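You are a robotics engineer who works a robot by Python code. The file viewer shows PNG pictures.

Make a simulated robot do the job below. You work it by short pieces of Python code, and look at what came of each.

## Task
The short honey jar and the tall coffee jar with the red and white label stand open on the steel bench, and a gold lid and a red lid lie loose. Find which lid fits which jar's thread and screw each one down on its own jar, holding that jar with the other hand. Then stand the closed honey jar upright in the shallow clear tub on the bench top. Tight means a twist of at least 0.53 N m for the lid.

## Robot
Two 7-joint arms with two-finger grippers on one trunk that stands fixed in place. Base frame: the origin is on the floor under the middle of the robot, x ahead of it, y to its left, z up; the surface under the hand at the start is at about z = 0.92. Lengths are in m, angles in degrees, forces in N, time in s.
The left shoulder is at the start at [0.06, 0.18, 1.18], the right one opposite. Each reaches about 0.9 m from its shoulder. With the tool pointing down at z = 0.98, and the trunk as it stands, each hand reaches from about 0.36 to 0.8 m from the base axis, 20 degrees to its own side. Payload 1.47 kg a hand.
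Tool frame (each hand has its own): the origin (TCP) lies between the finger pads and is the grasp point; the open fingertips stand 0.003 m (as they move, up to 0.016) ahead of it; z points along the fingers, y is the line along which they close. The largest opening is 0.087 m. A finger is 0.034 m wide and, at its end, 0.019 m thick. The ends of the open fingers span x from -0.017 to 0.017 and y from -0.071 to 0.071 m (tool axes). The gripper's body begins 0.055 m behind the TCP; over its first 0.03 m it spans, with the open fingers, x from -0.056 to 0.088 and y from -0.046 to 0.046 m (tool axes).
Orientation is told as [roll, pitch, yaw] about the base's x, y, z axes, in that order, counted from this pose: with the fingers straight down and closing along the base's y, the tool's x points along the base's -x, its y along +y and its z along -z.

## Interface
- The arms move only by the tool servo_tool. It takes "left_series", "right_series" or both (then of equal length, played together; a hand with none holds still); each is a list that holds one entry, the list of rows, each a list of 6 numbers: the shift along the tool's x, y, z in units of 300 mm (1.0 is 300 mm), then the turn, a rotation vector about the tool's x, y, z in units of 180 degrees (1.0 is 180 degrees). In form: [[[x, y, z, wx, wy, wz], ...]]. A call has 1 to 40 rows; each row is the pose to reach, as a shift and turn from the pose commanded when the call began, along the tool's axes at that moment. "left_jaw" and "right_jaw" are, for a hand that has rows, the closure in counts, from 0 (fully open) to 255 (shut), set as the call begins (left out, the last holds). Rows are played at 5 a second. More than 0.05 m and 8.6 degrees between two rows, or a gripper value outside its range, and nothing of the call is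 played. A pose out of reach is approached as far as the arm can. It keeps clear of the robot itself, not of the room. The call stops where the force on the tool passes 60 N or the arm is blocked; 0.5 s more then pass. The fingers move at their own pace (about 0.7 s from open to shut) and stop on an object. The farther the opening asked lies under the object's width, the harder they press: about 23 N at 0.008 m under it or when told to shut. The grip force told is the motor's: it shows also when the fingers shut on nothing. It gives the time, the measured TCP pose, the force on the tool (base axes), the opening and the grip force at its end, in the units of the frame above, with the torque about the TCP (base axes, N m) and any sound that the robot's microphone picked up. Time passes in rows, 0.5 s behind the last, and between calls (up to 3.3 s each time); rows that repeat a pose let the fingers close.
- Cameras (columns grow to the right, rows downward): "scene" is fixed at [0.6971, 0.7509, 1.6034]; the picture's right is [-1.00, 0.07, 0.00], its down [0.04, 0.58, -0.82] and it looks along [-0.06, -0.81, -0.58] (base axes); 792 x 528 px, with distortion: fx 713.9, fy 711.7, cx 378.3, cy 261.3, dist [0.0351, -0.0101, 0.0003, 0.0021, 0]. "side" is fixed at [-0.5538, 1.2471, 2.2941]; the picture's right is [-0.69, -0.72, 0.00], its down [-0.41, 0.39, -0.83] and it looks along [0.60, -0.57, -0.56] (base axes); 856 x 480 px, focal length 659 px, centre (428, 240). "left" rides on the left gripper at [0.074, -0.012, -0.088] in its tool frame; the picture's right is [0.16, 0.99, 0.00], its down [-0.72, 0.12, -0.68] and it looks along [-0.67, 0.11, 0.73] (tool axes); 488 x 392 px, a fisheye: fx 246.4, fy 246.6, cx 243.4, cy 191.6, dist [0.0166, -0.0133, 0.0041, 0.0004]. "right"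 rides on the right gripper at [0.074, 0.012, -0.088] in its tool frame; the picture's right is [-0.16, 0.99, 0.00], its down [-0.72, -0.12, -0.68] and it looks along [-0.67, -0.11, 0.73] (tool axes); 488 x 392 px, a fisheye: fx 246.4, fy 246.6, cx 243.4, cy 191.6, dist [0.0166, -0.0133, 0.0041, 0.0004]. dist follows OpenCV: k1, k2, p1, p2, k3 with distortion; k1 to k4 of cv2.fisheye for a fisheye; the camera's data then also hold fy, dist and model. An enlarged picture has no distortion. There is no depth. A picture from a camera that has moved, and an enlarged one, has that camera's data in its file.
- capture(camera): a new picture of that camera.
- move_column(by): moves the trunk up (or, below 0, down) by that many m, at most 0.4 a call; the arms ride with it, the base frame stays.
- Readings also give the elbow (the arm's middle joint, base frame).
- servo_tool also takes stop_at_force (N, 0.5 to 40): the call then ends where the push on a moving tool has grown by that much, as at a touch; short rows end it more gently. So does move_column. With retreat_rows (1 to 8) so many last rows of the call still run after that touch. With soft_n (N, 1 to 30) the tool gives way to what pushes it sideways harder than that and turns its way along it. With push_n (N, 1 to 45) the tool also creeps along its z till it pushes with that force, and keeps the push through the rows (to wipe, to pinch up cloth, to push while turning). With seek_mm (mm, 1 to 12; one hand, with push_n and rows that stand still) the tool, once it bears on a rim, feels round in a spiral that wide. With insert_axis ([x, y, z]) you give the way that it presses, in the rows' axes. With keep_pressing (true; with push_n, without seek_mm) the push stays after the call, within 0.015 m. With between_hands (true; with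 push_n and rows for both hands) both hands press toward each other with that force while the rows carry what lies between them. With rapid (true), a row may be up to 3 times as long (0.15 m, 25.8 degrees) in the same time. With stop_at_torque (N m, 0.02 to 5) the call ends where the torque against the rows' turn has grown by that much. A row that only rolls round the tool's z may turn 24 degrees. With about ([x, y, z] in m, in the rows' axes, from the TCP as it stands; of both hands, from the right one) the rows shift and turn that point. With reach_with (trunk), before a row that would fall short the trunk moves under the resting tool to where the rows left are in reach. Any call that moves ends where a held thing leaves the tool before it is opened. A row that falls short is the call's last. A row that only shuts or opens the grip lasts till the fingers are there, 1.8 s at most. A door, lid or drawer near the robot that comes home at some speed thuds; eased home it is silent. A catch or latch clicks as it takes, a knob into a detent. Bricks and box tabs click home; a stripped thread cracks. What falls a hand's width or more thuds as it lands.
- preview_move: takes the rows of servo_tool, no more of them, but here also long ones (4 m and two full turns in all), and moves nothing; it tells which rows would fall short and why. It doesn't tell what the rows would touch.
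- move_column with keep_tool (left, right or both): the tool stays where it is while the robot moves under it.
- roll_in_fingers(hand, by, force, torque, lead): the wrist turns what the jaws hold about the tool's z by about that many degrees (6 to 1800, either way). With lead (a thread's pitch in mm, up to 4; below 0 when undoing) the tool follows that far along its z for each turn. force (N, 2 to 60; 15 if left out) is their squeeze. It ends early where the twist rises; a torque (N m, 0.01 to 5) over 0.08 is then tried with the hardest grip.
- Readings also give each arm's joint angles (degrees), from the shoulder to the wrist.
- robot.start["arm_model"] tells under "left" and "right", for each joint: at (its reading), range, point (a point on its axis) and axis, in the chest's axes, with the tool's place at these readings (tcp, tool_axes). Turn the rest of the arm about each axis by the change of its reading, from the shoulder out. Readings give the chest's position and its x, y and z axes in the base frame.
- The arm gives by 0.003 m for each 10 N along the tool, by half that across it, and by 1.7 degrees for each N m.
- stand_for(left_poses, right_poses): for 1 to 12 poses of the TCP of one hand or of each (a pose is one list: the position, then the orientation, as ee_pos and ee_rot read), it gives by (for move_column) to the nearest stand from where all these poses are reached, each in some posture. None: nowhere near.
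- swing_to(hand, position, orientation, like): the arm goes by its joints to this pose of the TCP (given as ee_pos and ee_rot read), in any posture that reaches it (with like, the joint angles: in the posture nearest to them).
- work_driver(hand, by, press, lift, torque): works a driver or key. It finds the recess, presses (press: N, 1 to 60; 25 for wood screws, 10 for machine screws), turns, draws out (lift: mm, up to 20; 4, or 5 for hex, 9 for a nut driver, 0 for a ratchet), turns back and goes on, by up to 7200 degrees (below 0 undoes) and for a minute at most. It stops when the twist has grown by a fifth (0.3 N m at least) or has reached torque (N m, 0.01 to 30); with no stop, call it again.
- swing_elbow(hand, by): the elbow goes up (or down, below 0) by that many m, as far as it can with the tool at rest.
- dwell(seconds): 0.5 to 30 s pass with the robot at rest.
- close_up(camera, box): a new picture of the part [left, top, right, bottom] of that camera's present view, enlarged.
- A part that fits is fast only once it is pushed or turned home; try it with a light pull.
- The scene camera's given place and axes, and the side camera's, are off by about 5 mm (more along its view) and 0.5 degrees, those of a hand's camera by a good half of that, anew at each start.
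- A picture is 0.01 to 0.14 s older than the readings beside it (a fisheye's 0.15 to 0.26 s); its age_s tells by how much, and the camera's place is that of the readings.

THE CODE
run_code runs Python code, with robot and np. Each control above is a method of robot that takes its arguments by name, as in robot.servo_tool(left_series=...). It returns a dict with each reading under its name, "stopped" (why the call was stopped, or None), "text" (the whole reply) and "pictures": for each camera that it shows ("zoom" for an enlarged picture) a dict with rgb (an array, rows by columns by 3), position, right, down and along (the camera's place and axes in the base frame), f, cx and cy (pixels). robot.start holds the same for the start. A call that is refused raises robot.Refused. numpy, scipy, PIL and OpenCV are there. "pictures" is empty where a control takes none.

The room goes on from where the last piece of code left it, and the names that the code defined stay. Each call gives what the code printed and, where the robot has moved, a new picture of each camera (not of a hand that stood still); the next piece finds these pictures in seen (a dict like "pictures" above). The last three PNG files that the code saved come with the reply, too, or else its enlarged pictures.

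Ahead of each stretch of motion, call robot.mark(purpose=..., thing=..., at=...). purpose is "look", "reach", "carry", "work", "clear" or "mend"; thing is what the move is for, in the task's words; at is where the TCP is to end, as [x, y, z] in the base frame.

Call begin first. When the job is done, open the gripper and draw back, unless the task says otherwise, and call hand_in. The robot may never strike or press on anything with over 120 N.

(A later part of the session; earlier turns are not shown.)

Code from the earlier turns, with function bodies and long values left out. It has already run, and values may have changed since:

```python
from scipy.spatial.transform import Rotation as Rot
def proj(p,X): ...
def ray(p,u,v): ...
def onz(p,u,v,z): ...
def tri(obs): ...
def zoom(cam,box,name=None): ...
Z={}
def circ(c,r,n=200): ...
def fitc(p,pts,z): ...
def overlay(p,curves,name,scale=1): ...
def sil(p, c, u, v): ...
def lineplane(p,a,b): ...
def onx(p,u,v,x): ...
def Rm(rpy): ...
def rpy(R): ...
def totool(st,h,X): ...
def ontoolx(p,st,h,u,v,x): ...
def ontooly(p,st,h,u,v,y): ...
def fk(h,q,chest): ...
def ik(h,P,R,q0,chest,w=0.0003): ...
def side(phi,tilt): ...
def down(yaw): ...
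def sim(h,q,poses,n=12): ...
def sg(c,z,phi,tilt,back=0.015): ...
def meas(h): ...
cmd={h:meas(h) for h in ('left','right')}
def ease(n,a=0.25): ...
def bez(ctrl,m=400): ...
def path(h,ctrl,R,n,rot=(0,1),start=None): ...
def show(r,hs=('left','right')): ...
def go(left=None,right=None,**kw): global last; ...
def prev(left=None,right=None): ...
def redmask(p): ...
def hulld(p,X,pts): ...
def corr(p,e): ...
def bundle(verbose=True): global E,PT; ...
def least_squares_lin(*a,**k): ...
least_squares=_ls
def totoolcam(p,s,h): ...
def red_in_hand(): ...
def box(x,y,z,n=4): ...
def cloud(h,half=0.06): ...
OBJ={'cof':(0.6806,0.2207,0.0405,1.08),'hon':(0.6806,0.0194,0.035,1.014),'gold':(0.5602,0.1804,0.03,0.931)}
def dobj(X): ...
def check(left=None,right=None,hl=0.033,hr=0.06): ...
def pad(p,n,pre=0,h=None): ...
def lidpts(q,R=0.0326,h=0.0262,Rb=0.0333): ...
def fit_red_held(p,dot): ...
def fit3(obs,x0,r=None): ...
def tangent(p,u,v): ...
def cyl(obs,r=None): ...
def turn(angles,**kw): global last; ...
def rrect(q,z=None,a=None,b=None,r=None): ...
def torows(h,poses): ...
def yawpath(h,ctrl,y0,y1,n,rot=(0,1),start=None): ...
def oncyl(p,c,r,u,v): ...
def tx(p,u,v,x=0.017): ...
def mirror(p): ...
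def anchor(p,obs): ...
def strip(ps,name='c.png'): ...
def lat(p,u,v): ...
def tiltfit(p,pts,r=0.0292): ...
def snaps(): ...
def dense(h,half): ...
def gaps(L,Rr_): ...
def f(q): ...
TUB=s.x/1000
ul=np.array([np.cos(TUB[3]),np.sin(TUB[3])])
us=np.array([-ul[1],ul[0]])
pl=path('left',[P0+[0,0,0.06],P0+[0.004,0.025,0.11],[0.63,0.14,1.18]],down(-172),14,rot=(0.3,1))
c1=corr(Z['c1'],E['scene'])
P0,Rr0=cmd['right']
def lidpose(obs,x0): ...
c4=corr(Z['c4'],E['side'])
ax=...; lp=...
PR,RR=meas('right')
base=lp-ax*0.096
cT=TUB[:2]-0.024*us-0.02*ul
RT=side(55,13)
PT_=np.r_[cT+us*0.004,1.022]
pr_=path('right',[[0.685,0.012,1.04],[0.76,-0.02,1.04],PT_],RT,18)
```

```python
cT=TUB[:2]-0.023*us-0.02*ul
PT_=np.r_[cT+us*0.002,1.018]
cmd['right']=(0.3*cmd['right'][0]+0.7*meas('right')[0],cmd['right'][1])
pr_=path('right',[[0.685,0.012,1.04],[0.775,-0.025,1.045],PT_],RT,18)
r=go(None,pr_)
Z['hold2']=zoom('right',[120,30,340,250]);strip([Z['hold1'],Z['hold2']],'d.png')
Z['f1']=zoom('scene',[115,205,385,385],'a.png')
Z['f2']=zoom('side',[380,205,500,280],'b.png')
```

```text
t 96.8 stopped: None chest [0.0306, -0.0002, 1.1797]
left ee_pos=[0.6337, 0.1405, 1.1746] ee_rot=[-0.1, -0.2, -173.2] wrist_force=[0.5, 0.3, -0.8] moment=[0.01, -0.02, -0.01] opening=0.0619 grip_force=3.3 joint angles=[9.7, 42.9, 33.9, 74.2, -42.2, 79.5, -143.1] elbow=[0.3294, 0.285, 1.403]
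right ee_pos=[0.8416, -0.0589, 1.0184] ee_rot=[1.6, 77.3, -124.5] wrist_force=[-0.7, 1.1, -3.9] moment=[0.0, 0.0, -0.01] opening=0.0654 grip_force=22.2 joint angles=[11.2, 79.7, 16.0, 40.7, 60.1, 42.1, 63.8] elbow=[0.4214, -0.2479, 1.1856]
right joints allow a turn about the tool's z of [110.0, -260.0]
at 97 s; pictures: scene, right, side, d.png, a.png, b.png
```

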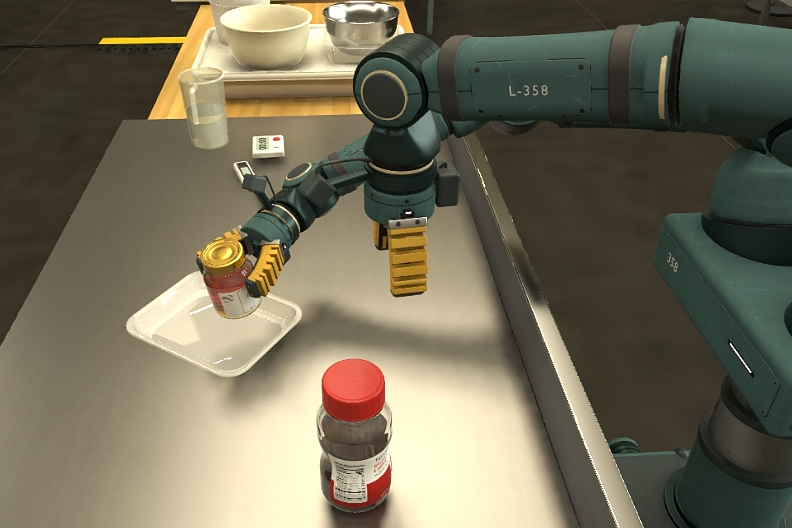

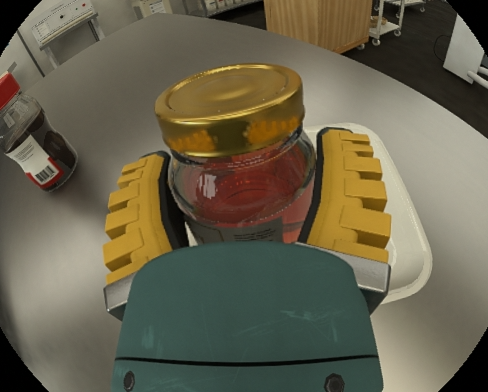

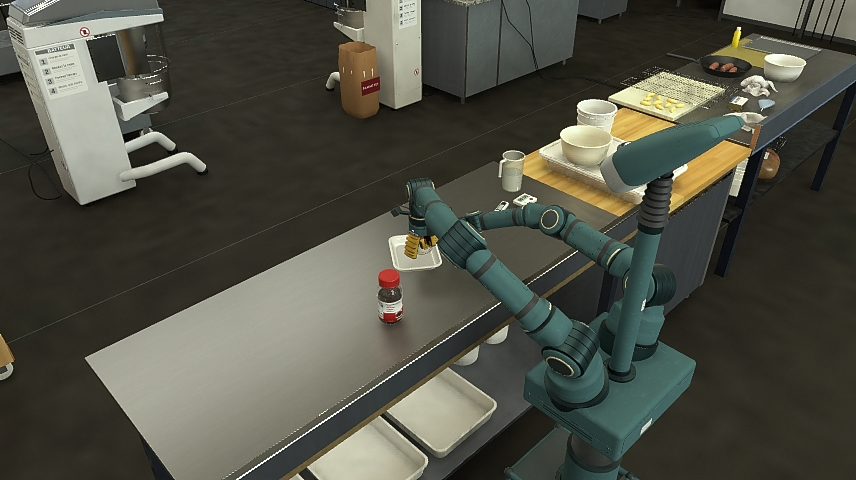

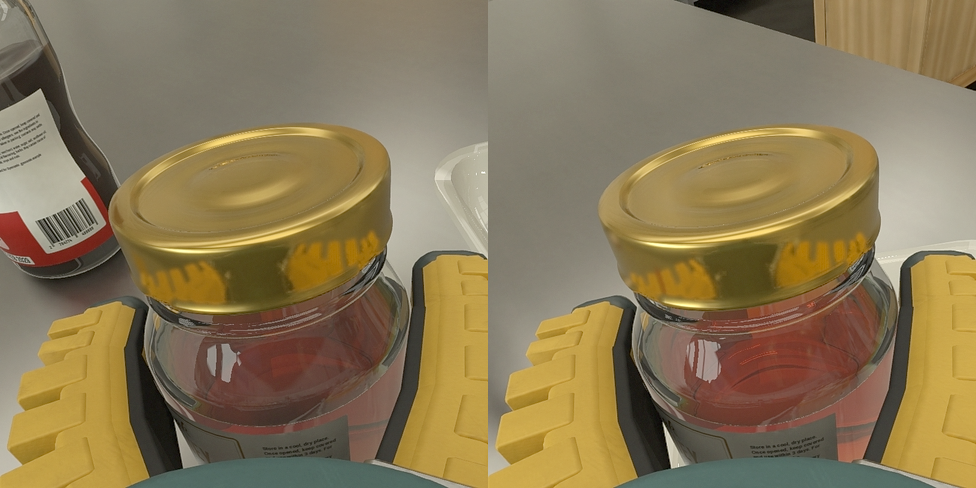

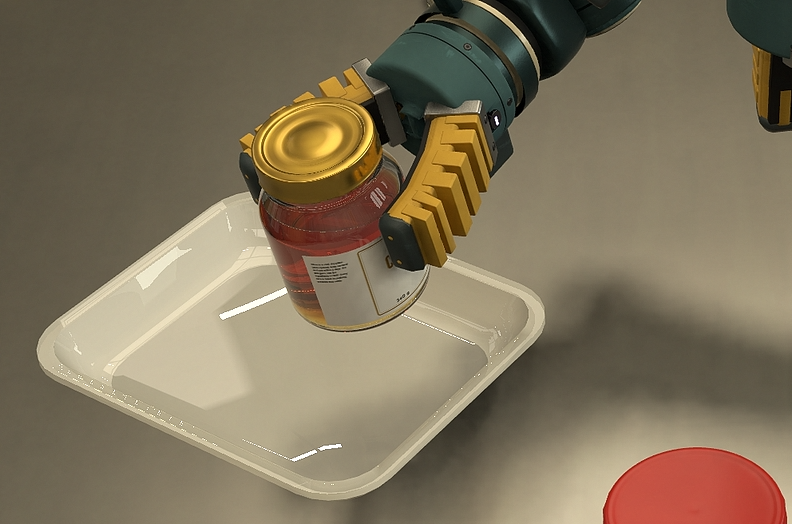

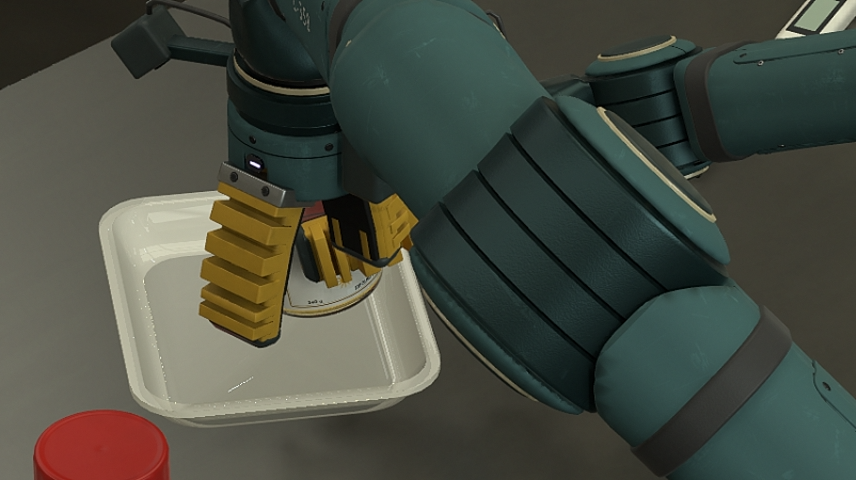

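```python
f1=corr(Z['f1'],E['scene']);f2=corr(Z['f2'],E['side']);PR,RR=meas('right')
def tubc(X): X=np.array(X)[:2]-TUB[:2];return round(X@ul,4),round(X@us,4)
ax=Rot.from_rotvec(np.radians(8.5)*np.array([-us[1],us[0],0]))
obs=[(f1,[(293,304),(318,326),(350,332),(395,319),(421,293)]),(f2,[(287,313),(315,318),(350,308),(377,285)])]
def f(q): 
    X=ax.apply(circ([0,0,0],0.034))+q/1000
    return np.concatenate([hulld(p,X,pts) for p,pts in obs])
s=least_squares(f,[842,-58,968],jac=lambda q:np.array([(f(q+e)-f(q-e))/0.2 for e in np.eye(3)*.1]).T);B=s.x/1000
print('base ring',B,s.fun.round(1),tubc(B),'TCP',tubc(PR))
print('side rim outer',tubc(onz(f2,424,305,0.947)),'floor edge',tubc(onz(f2,381,350,0.921)),'scene rim',tubc(onz(f1,470,266,0.9486)),'floor',tubc(onz(f1,450,333,0.921)))
for x in (-0.058,-0.04):
    print([tubc(PR+RR@[x,y,-0.064]) for y in (-0.018,0.018)],(PR+RR@[x,0,-0.064])[2]-PR[2])
```

```text
base ring [ 0.84105453 -0.06283599  0.96486287] [-0.1  0.2 -1.3 -1.5  0.3  2.8 -0.2  0.4 -0.3] (np.float64(-0.0196), np.float64(-0.029)) TCP (np.float64(-0.0214), np.float64(-0.0255))
side rim outer (np.float64(-0.0276), np.float64(-0.0871)) floor edge (np.float64(-0.0304), np.float64(-0.0623)) scene rim (np.float64(-0.0458), np.float64(-0.0817)) floor (np.float64(-0.0473), np.float64(-0.0592))
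[(np.float64(-0.0414), np.float64(-0.1001)), (np.float64(-0.0054), np.float64(-0.1012))] -0.04251633221290285
[(np.float64(-0.0414), np.float64(-0.0961)), (np.float64(-0.0054), np.float64(-0.0972))] -0.024956710421877415
at 97 s; pictures: none, as the robot has not moved
```

```python
P0,RT=cmd['right'];u3=np.r_[us,0]
zs=[0.002,0.006,0.011,0.016,0.021,0.026,0.030,0.033]+list(np.arange(0.035,0.0461,0.0015))
fr=[0.2,0.5,0.8]+[1]*20
r=go(None,[(P0+u3*0.0045*f-[0,0,z],RT) for z,f in zip(zs,fr)],stop_at_force=3)
Z['hold3']=zoom('right',[120,30,340,250]);strip([Z['hold0'],Z['hold2'],Z['hold3']],'d.png')
Z['f1']=zoom('scene',[115,205,385,385],'a.png')
Z['f2']=zoom('side',[380,225,470,280],'b.png')
```

```text
t 99.9 stopped: stopped in row 13 (right hand): the force on the tool changed by as much as was asked; the commanded pose now lies on the row's line, as far along as the tool got chest [0.0304, -0.0002, 1.1797]
left ee_pos=[0.6334, 0.1405, 1.1747] ee_rot=[-0.1, -0.2, -173.2] wrist_force=[-0.1, -1.0, -0.4] moment=[0.0, 0.03, -0.02] opening=0.0619 grip_force=3.4 joint angles=[9.7, 42.9, 33.9, 74.2, -42.2, 79.5, -143.1] elbow=[0.3294, 0.285, 1.403]
right ee_pos=[0.8459, -0.0551, 0.9817] ee_rot=[1.7, 77.2, -124.1] wrist_force=[0.4, -0.3, -2.2] moment=[-0.01, -0.02, -0.03] opening=0.0654 grip_force=21.9 joint angles=[10.5, 87.0, 14.7, 30.8, 58.6, 45.3, 66.0] elbow=[0.42, -0.2262, 1.1437]
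right joints allow a turn about the tool's z of [110.0, -250.0]
stopped in row 13 (right hand) the force on the tool changed by as much as was asked; the commanded pose now lies on the row's line, as far along as the tool got
at 100 s; pictures: scene, right, side, d.png, a.png, b.png
```

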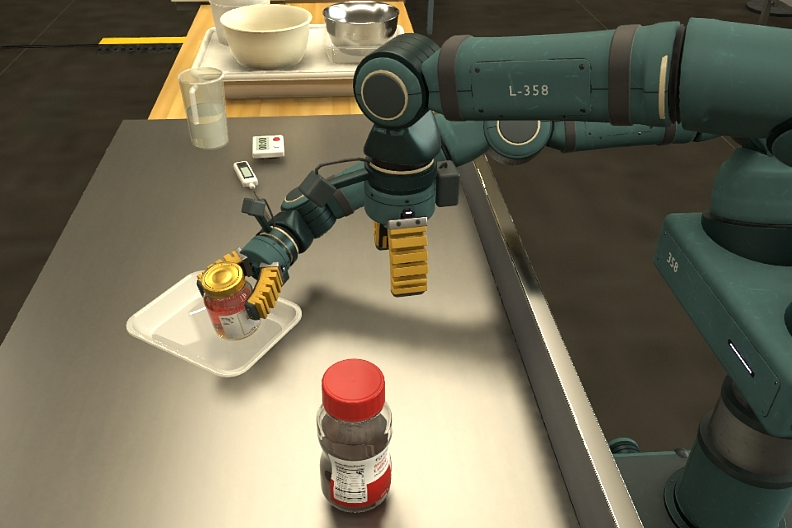

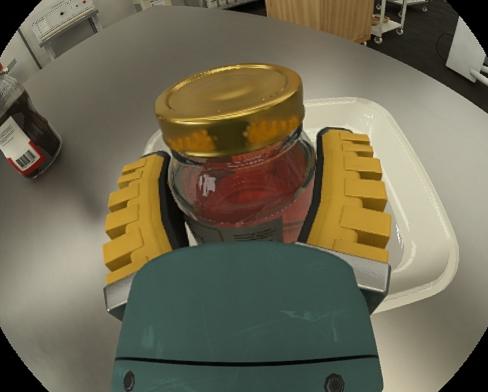

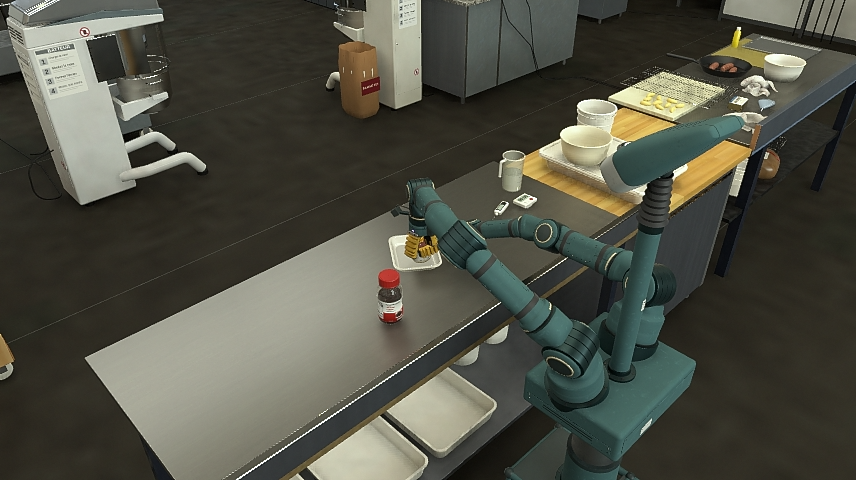

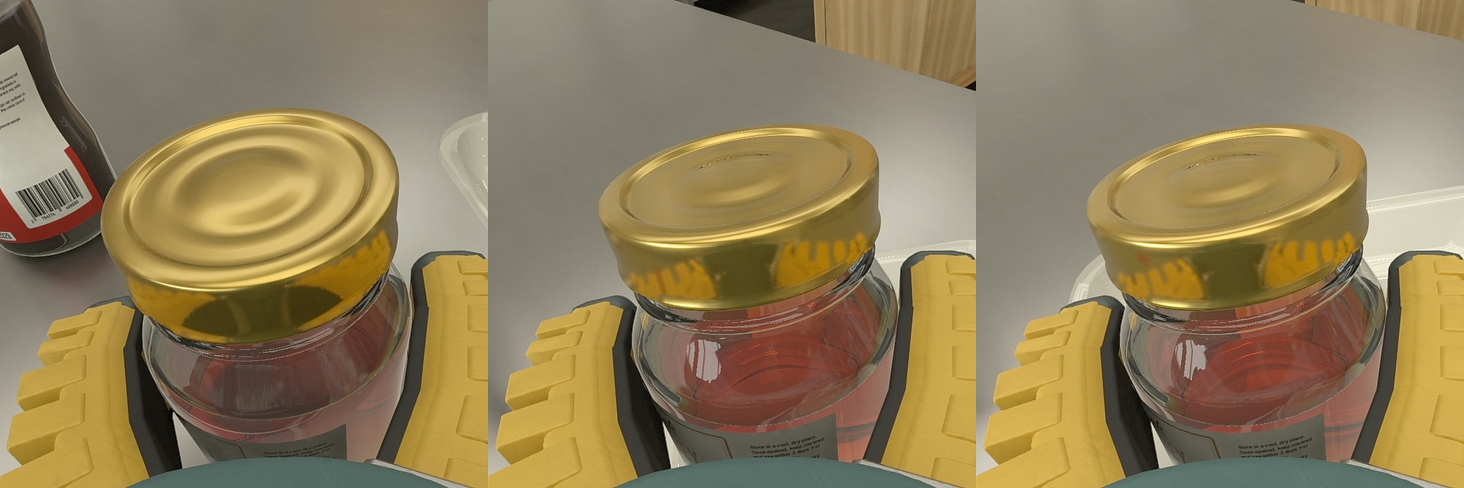

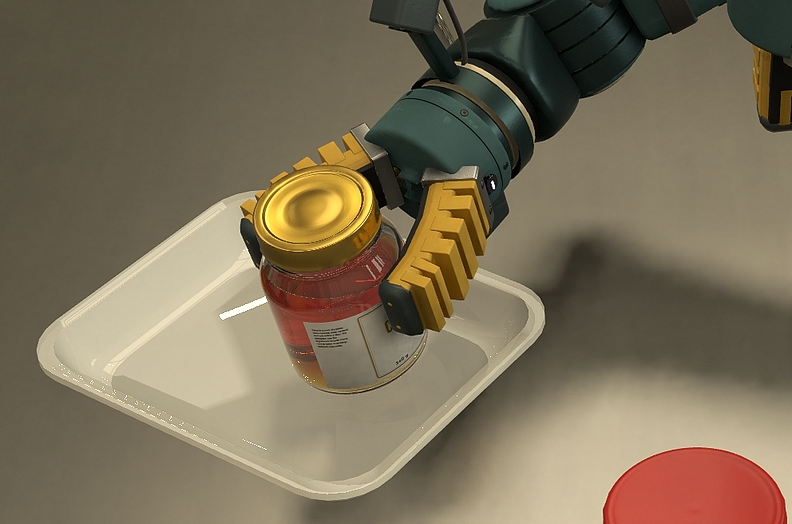

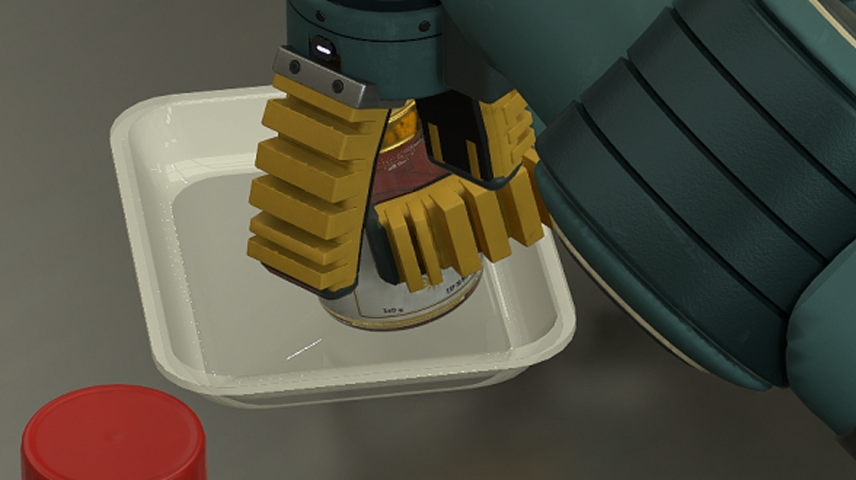

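```python
P0,RT=cmd['right']
r=go(None,[(P0-u3*0.008*f-[0,0,0.0048*g_],RT) for f,g_ in [(0.05,0.12),(0.2,0.3),(0.4,0.5),(0.6,0.7),(0.8,0.87),(1,1)]],right_jaw=68,stop_at_force=10)
Z['hold4']=zoom('right',[120,30,340,250]);strip([Z['hold0'],Z['hold3'],Z['hold4']],'d.png')
Z['f1']=zoom('scene',[115,205,385,385],'a.png')
Z['f2']=zoom('side',[380,225,470,280],'b.png')
```

```text
t 100.8 stopped: stopped in row 3 (right hand): the held thing left the tool; the commanded pose is now the measured one chest [0.0302, -0.0001, 1.1797]
left ee_pos=[0.6333, 0.1407, 1.1747] ee_rot=[-0.1, -0.2, -173.2] wrist_force=[-0.2, -0.8, -0.5] moment=[-0.03, -0.02, 0.04] opening=0.0619 grip_force=3.5 joint angles=[9.7, 42.9, 33.9, 74.3, -42.2, 79.5, -143.1] elbow=[0.3294, 0.285, 1.403]
right ee_pos=[0.8457, -0.0592, 0.9802] ee_rot=[1.7, 77.2, -124.2] wrist_force=[-0.3, -0.2, -0.3] moment=[-0.01, -0.02, 0.0] opening=0.0654 grip_force=2.8 joint angles=[11.0, 86.6, 15.0, 31.9, 58.8, 45.2, 65.1] elbow=[0.4227, -0.2335, 1.1469]
right joints allow a turn about the tool's z of [110.0, -250.0]
stopped in row 3 (right hand) the held thing left the tool; the commanded pose is now the measured one
at 101 s; pictures: scene, side, d.png, a.png, b.png
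```

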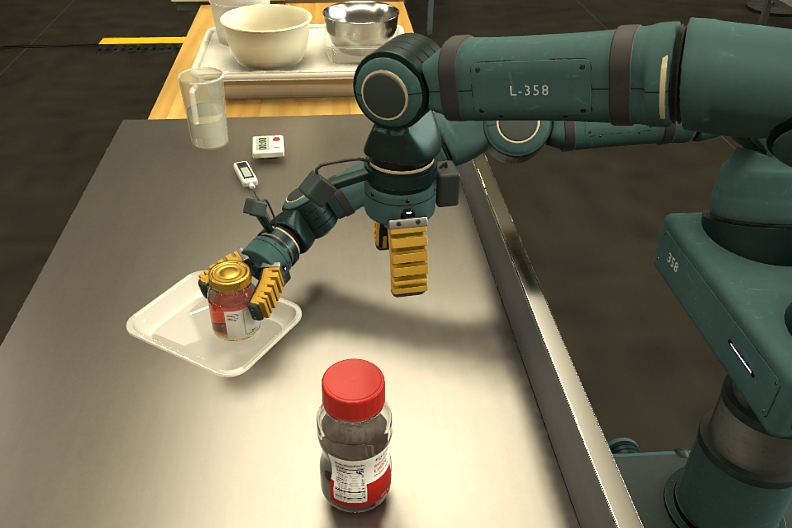

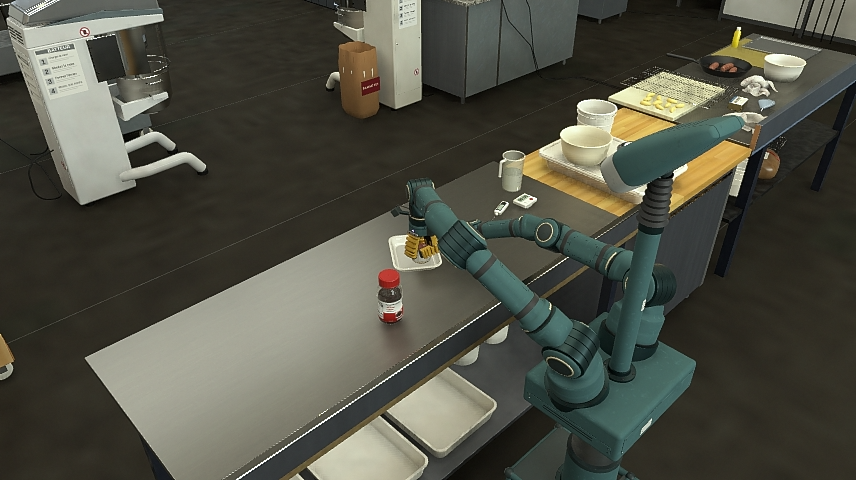

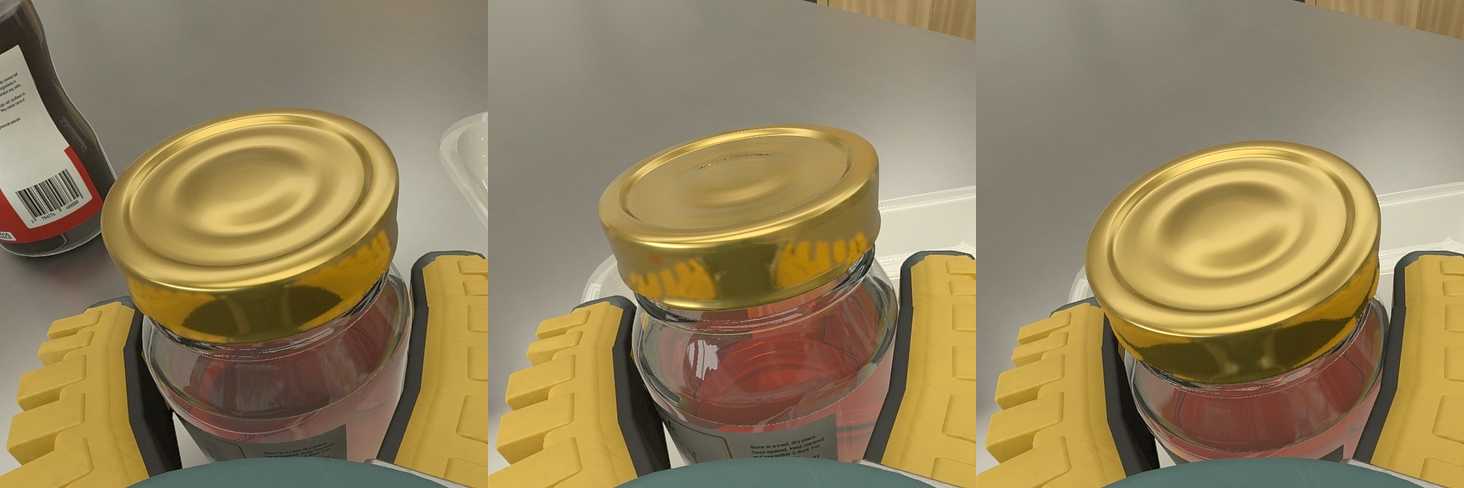

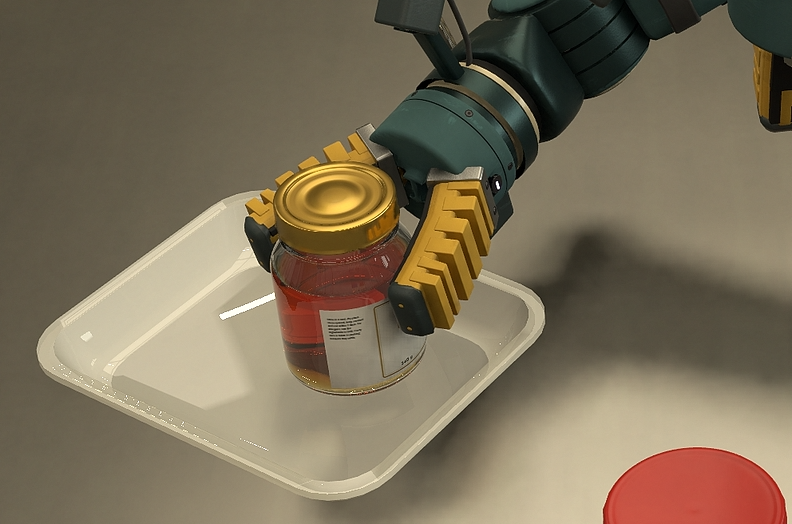

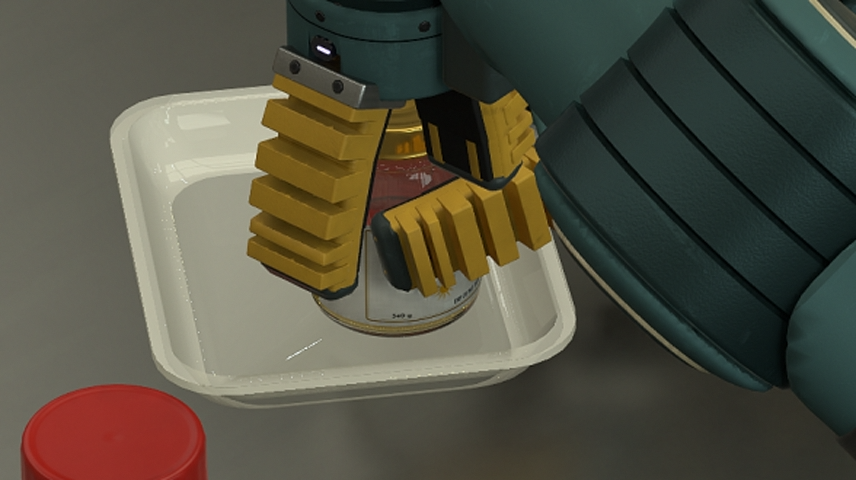

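```python
P0,RT=cmd['right']
end=np.array([0.72,-0.17,1.10])
robot.mark(purpose='clear',thing='honey jar',at=[float(v) for v in end])
pr_=path('right',[P0-u3*0.06+[0,0,0.035],end],RT,12)
r=go(None,[cmd['right']]*2+pr_,right_jaw=0)
Z['f1']=zoom('scene',[115,235,325,385],'a.png')
Z['f3']=zoom('right',[150,30,350,230],'b.png')
Z['f4']=zoom('scene',[280,350,450,520],'c.png')
```

```text
t 104.3 stopped: None chest [0.0299, -0.0002, 1.1797]
left ee_pos=[0.6331, 0.1406, 1.1749] ee_rot=[-0.1, -0.2, -173.2] wrist_force=[0.2, -0.3, -0.1] moment=[0.0, 0.02, 0.02] opening=0.0619 grip_force=2.9 joint angles=[9.7, 42.9, 33.9, 74.2, -42.2, 79.5, -143.1] elbow=[0.3294, 0.285, 1.403]
right ee_pos=[0.7185, -0.1695, 1.0997] ee_rot=[1.7, 77.2, -124.2] wrist_force=[-0.6, 0.0, 0.2] moment=[0.02, -0.01, -0.01] opening=0.0873 grip_force=0.1 joint angles=[30.4, 50.8, 24.4, 84.5, 66.6, 40.2, 47.2] elbow=[0.3307, -0.3829, 1.3226]
right joints allow a turn about the tool's z of [130.0, -300.0]
at 104 s; pictures: scene, right, side, a.png, b.png, c.png
```

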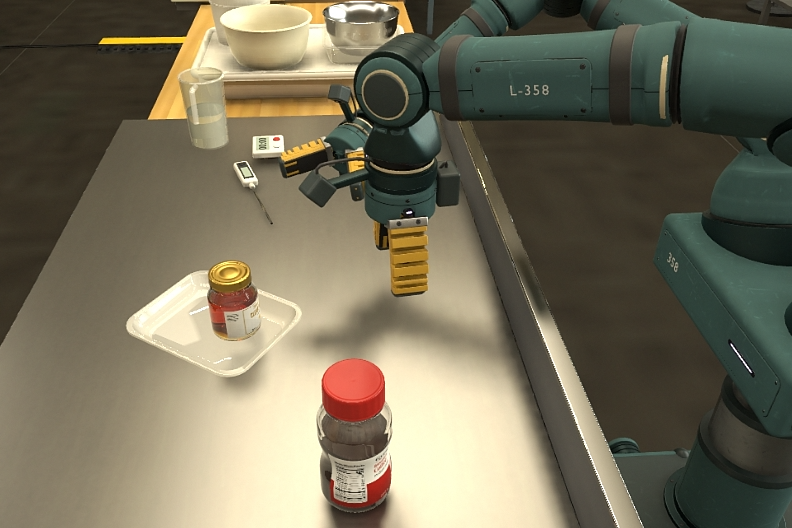

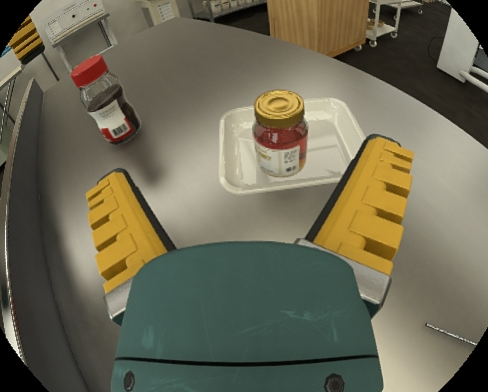

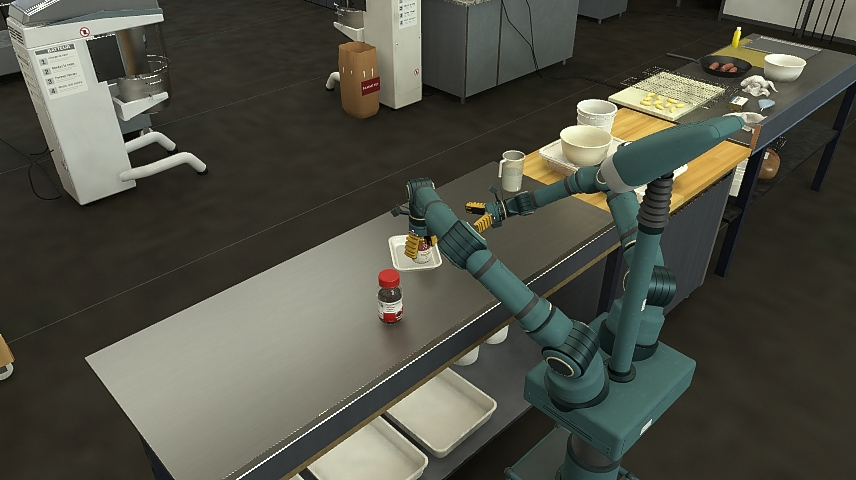

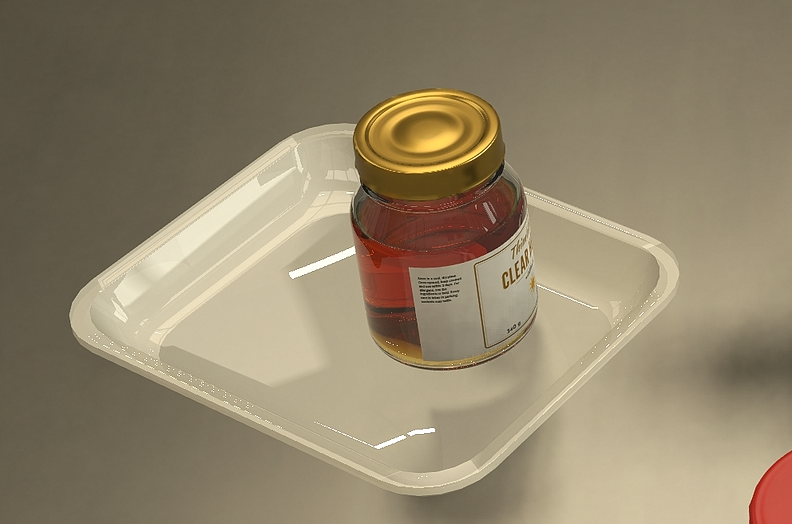

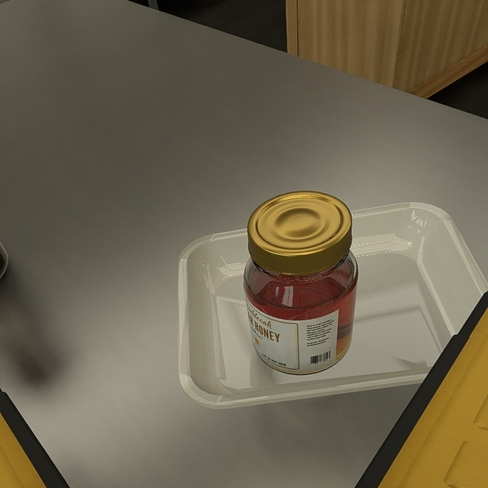

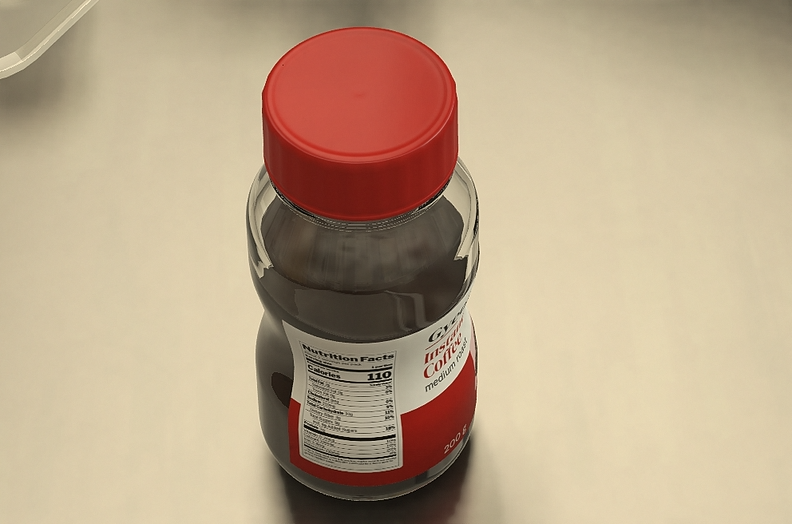

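```python
f1=corr(Z['f1'],E['scene']);f3=corr(Z['f3'],E['right'])
a=cyl([(f1,353.5,150,-1),(f1,504,140,1),(f3,247.5,238,-1),(f3,352,230,1)])
b=cyl([(f1,367,315,-1),(f1,538,305,1),(f3,251,330,-1),(f3,352.5,330,1)])
print((a-b)[:2].round(4),tubc(b))
```

```text
[ 0.8457 -0.0548  0.0293] [-0.13  0.19  0.18 -0.14]
[ 0.8457 -0.0545  0.035 ] [-0.25  0.39  0.37 -0.26]
[-0.     -0.0003] (np.float64(-0.0204), np.float64(-0.0195))
at 104 s; pictures: none, as the robot has not moved
```

Request:
hand_in()

```text
Handed in.
```

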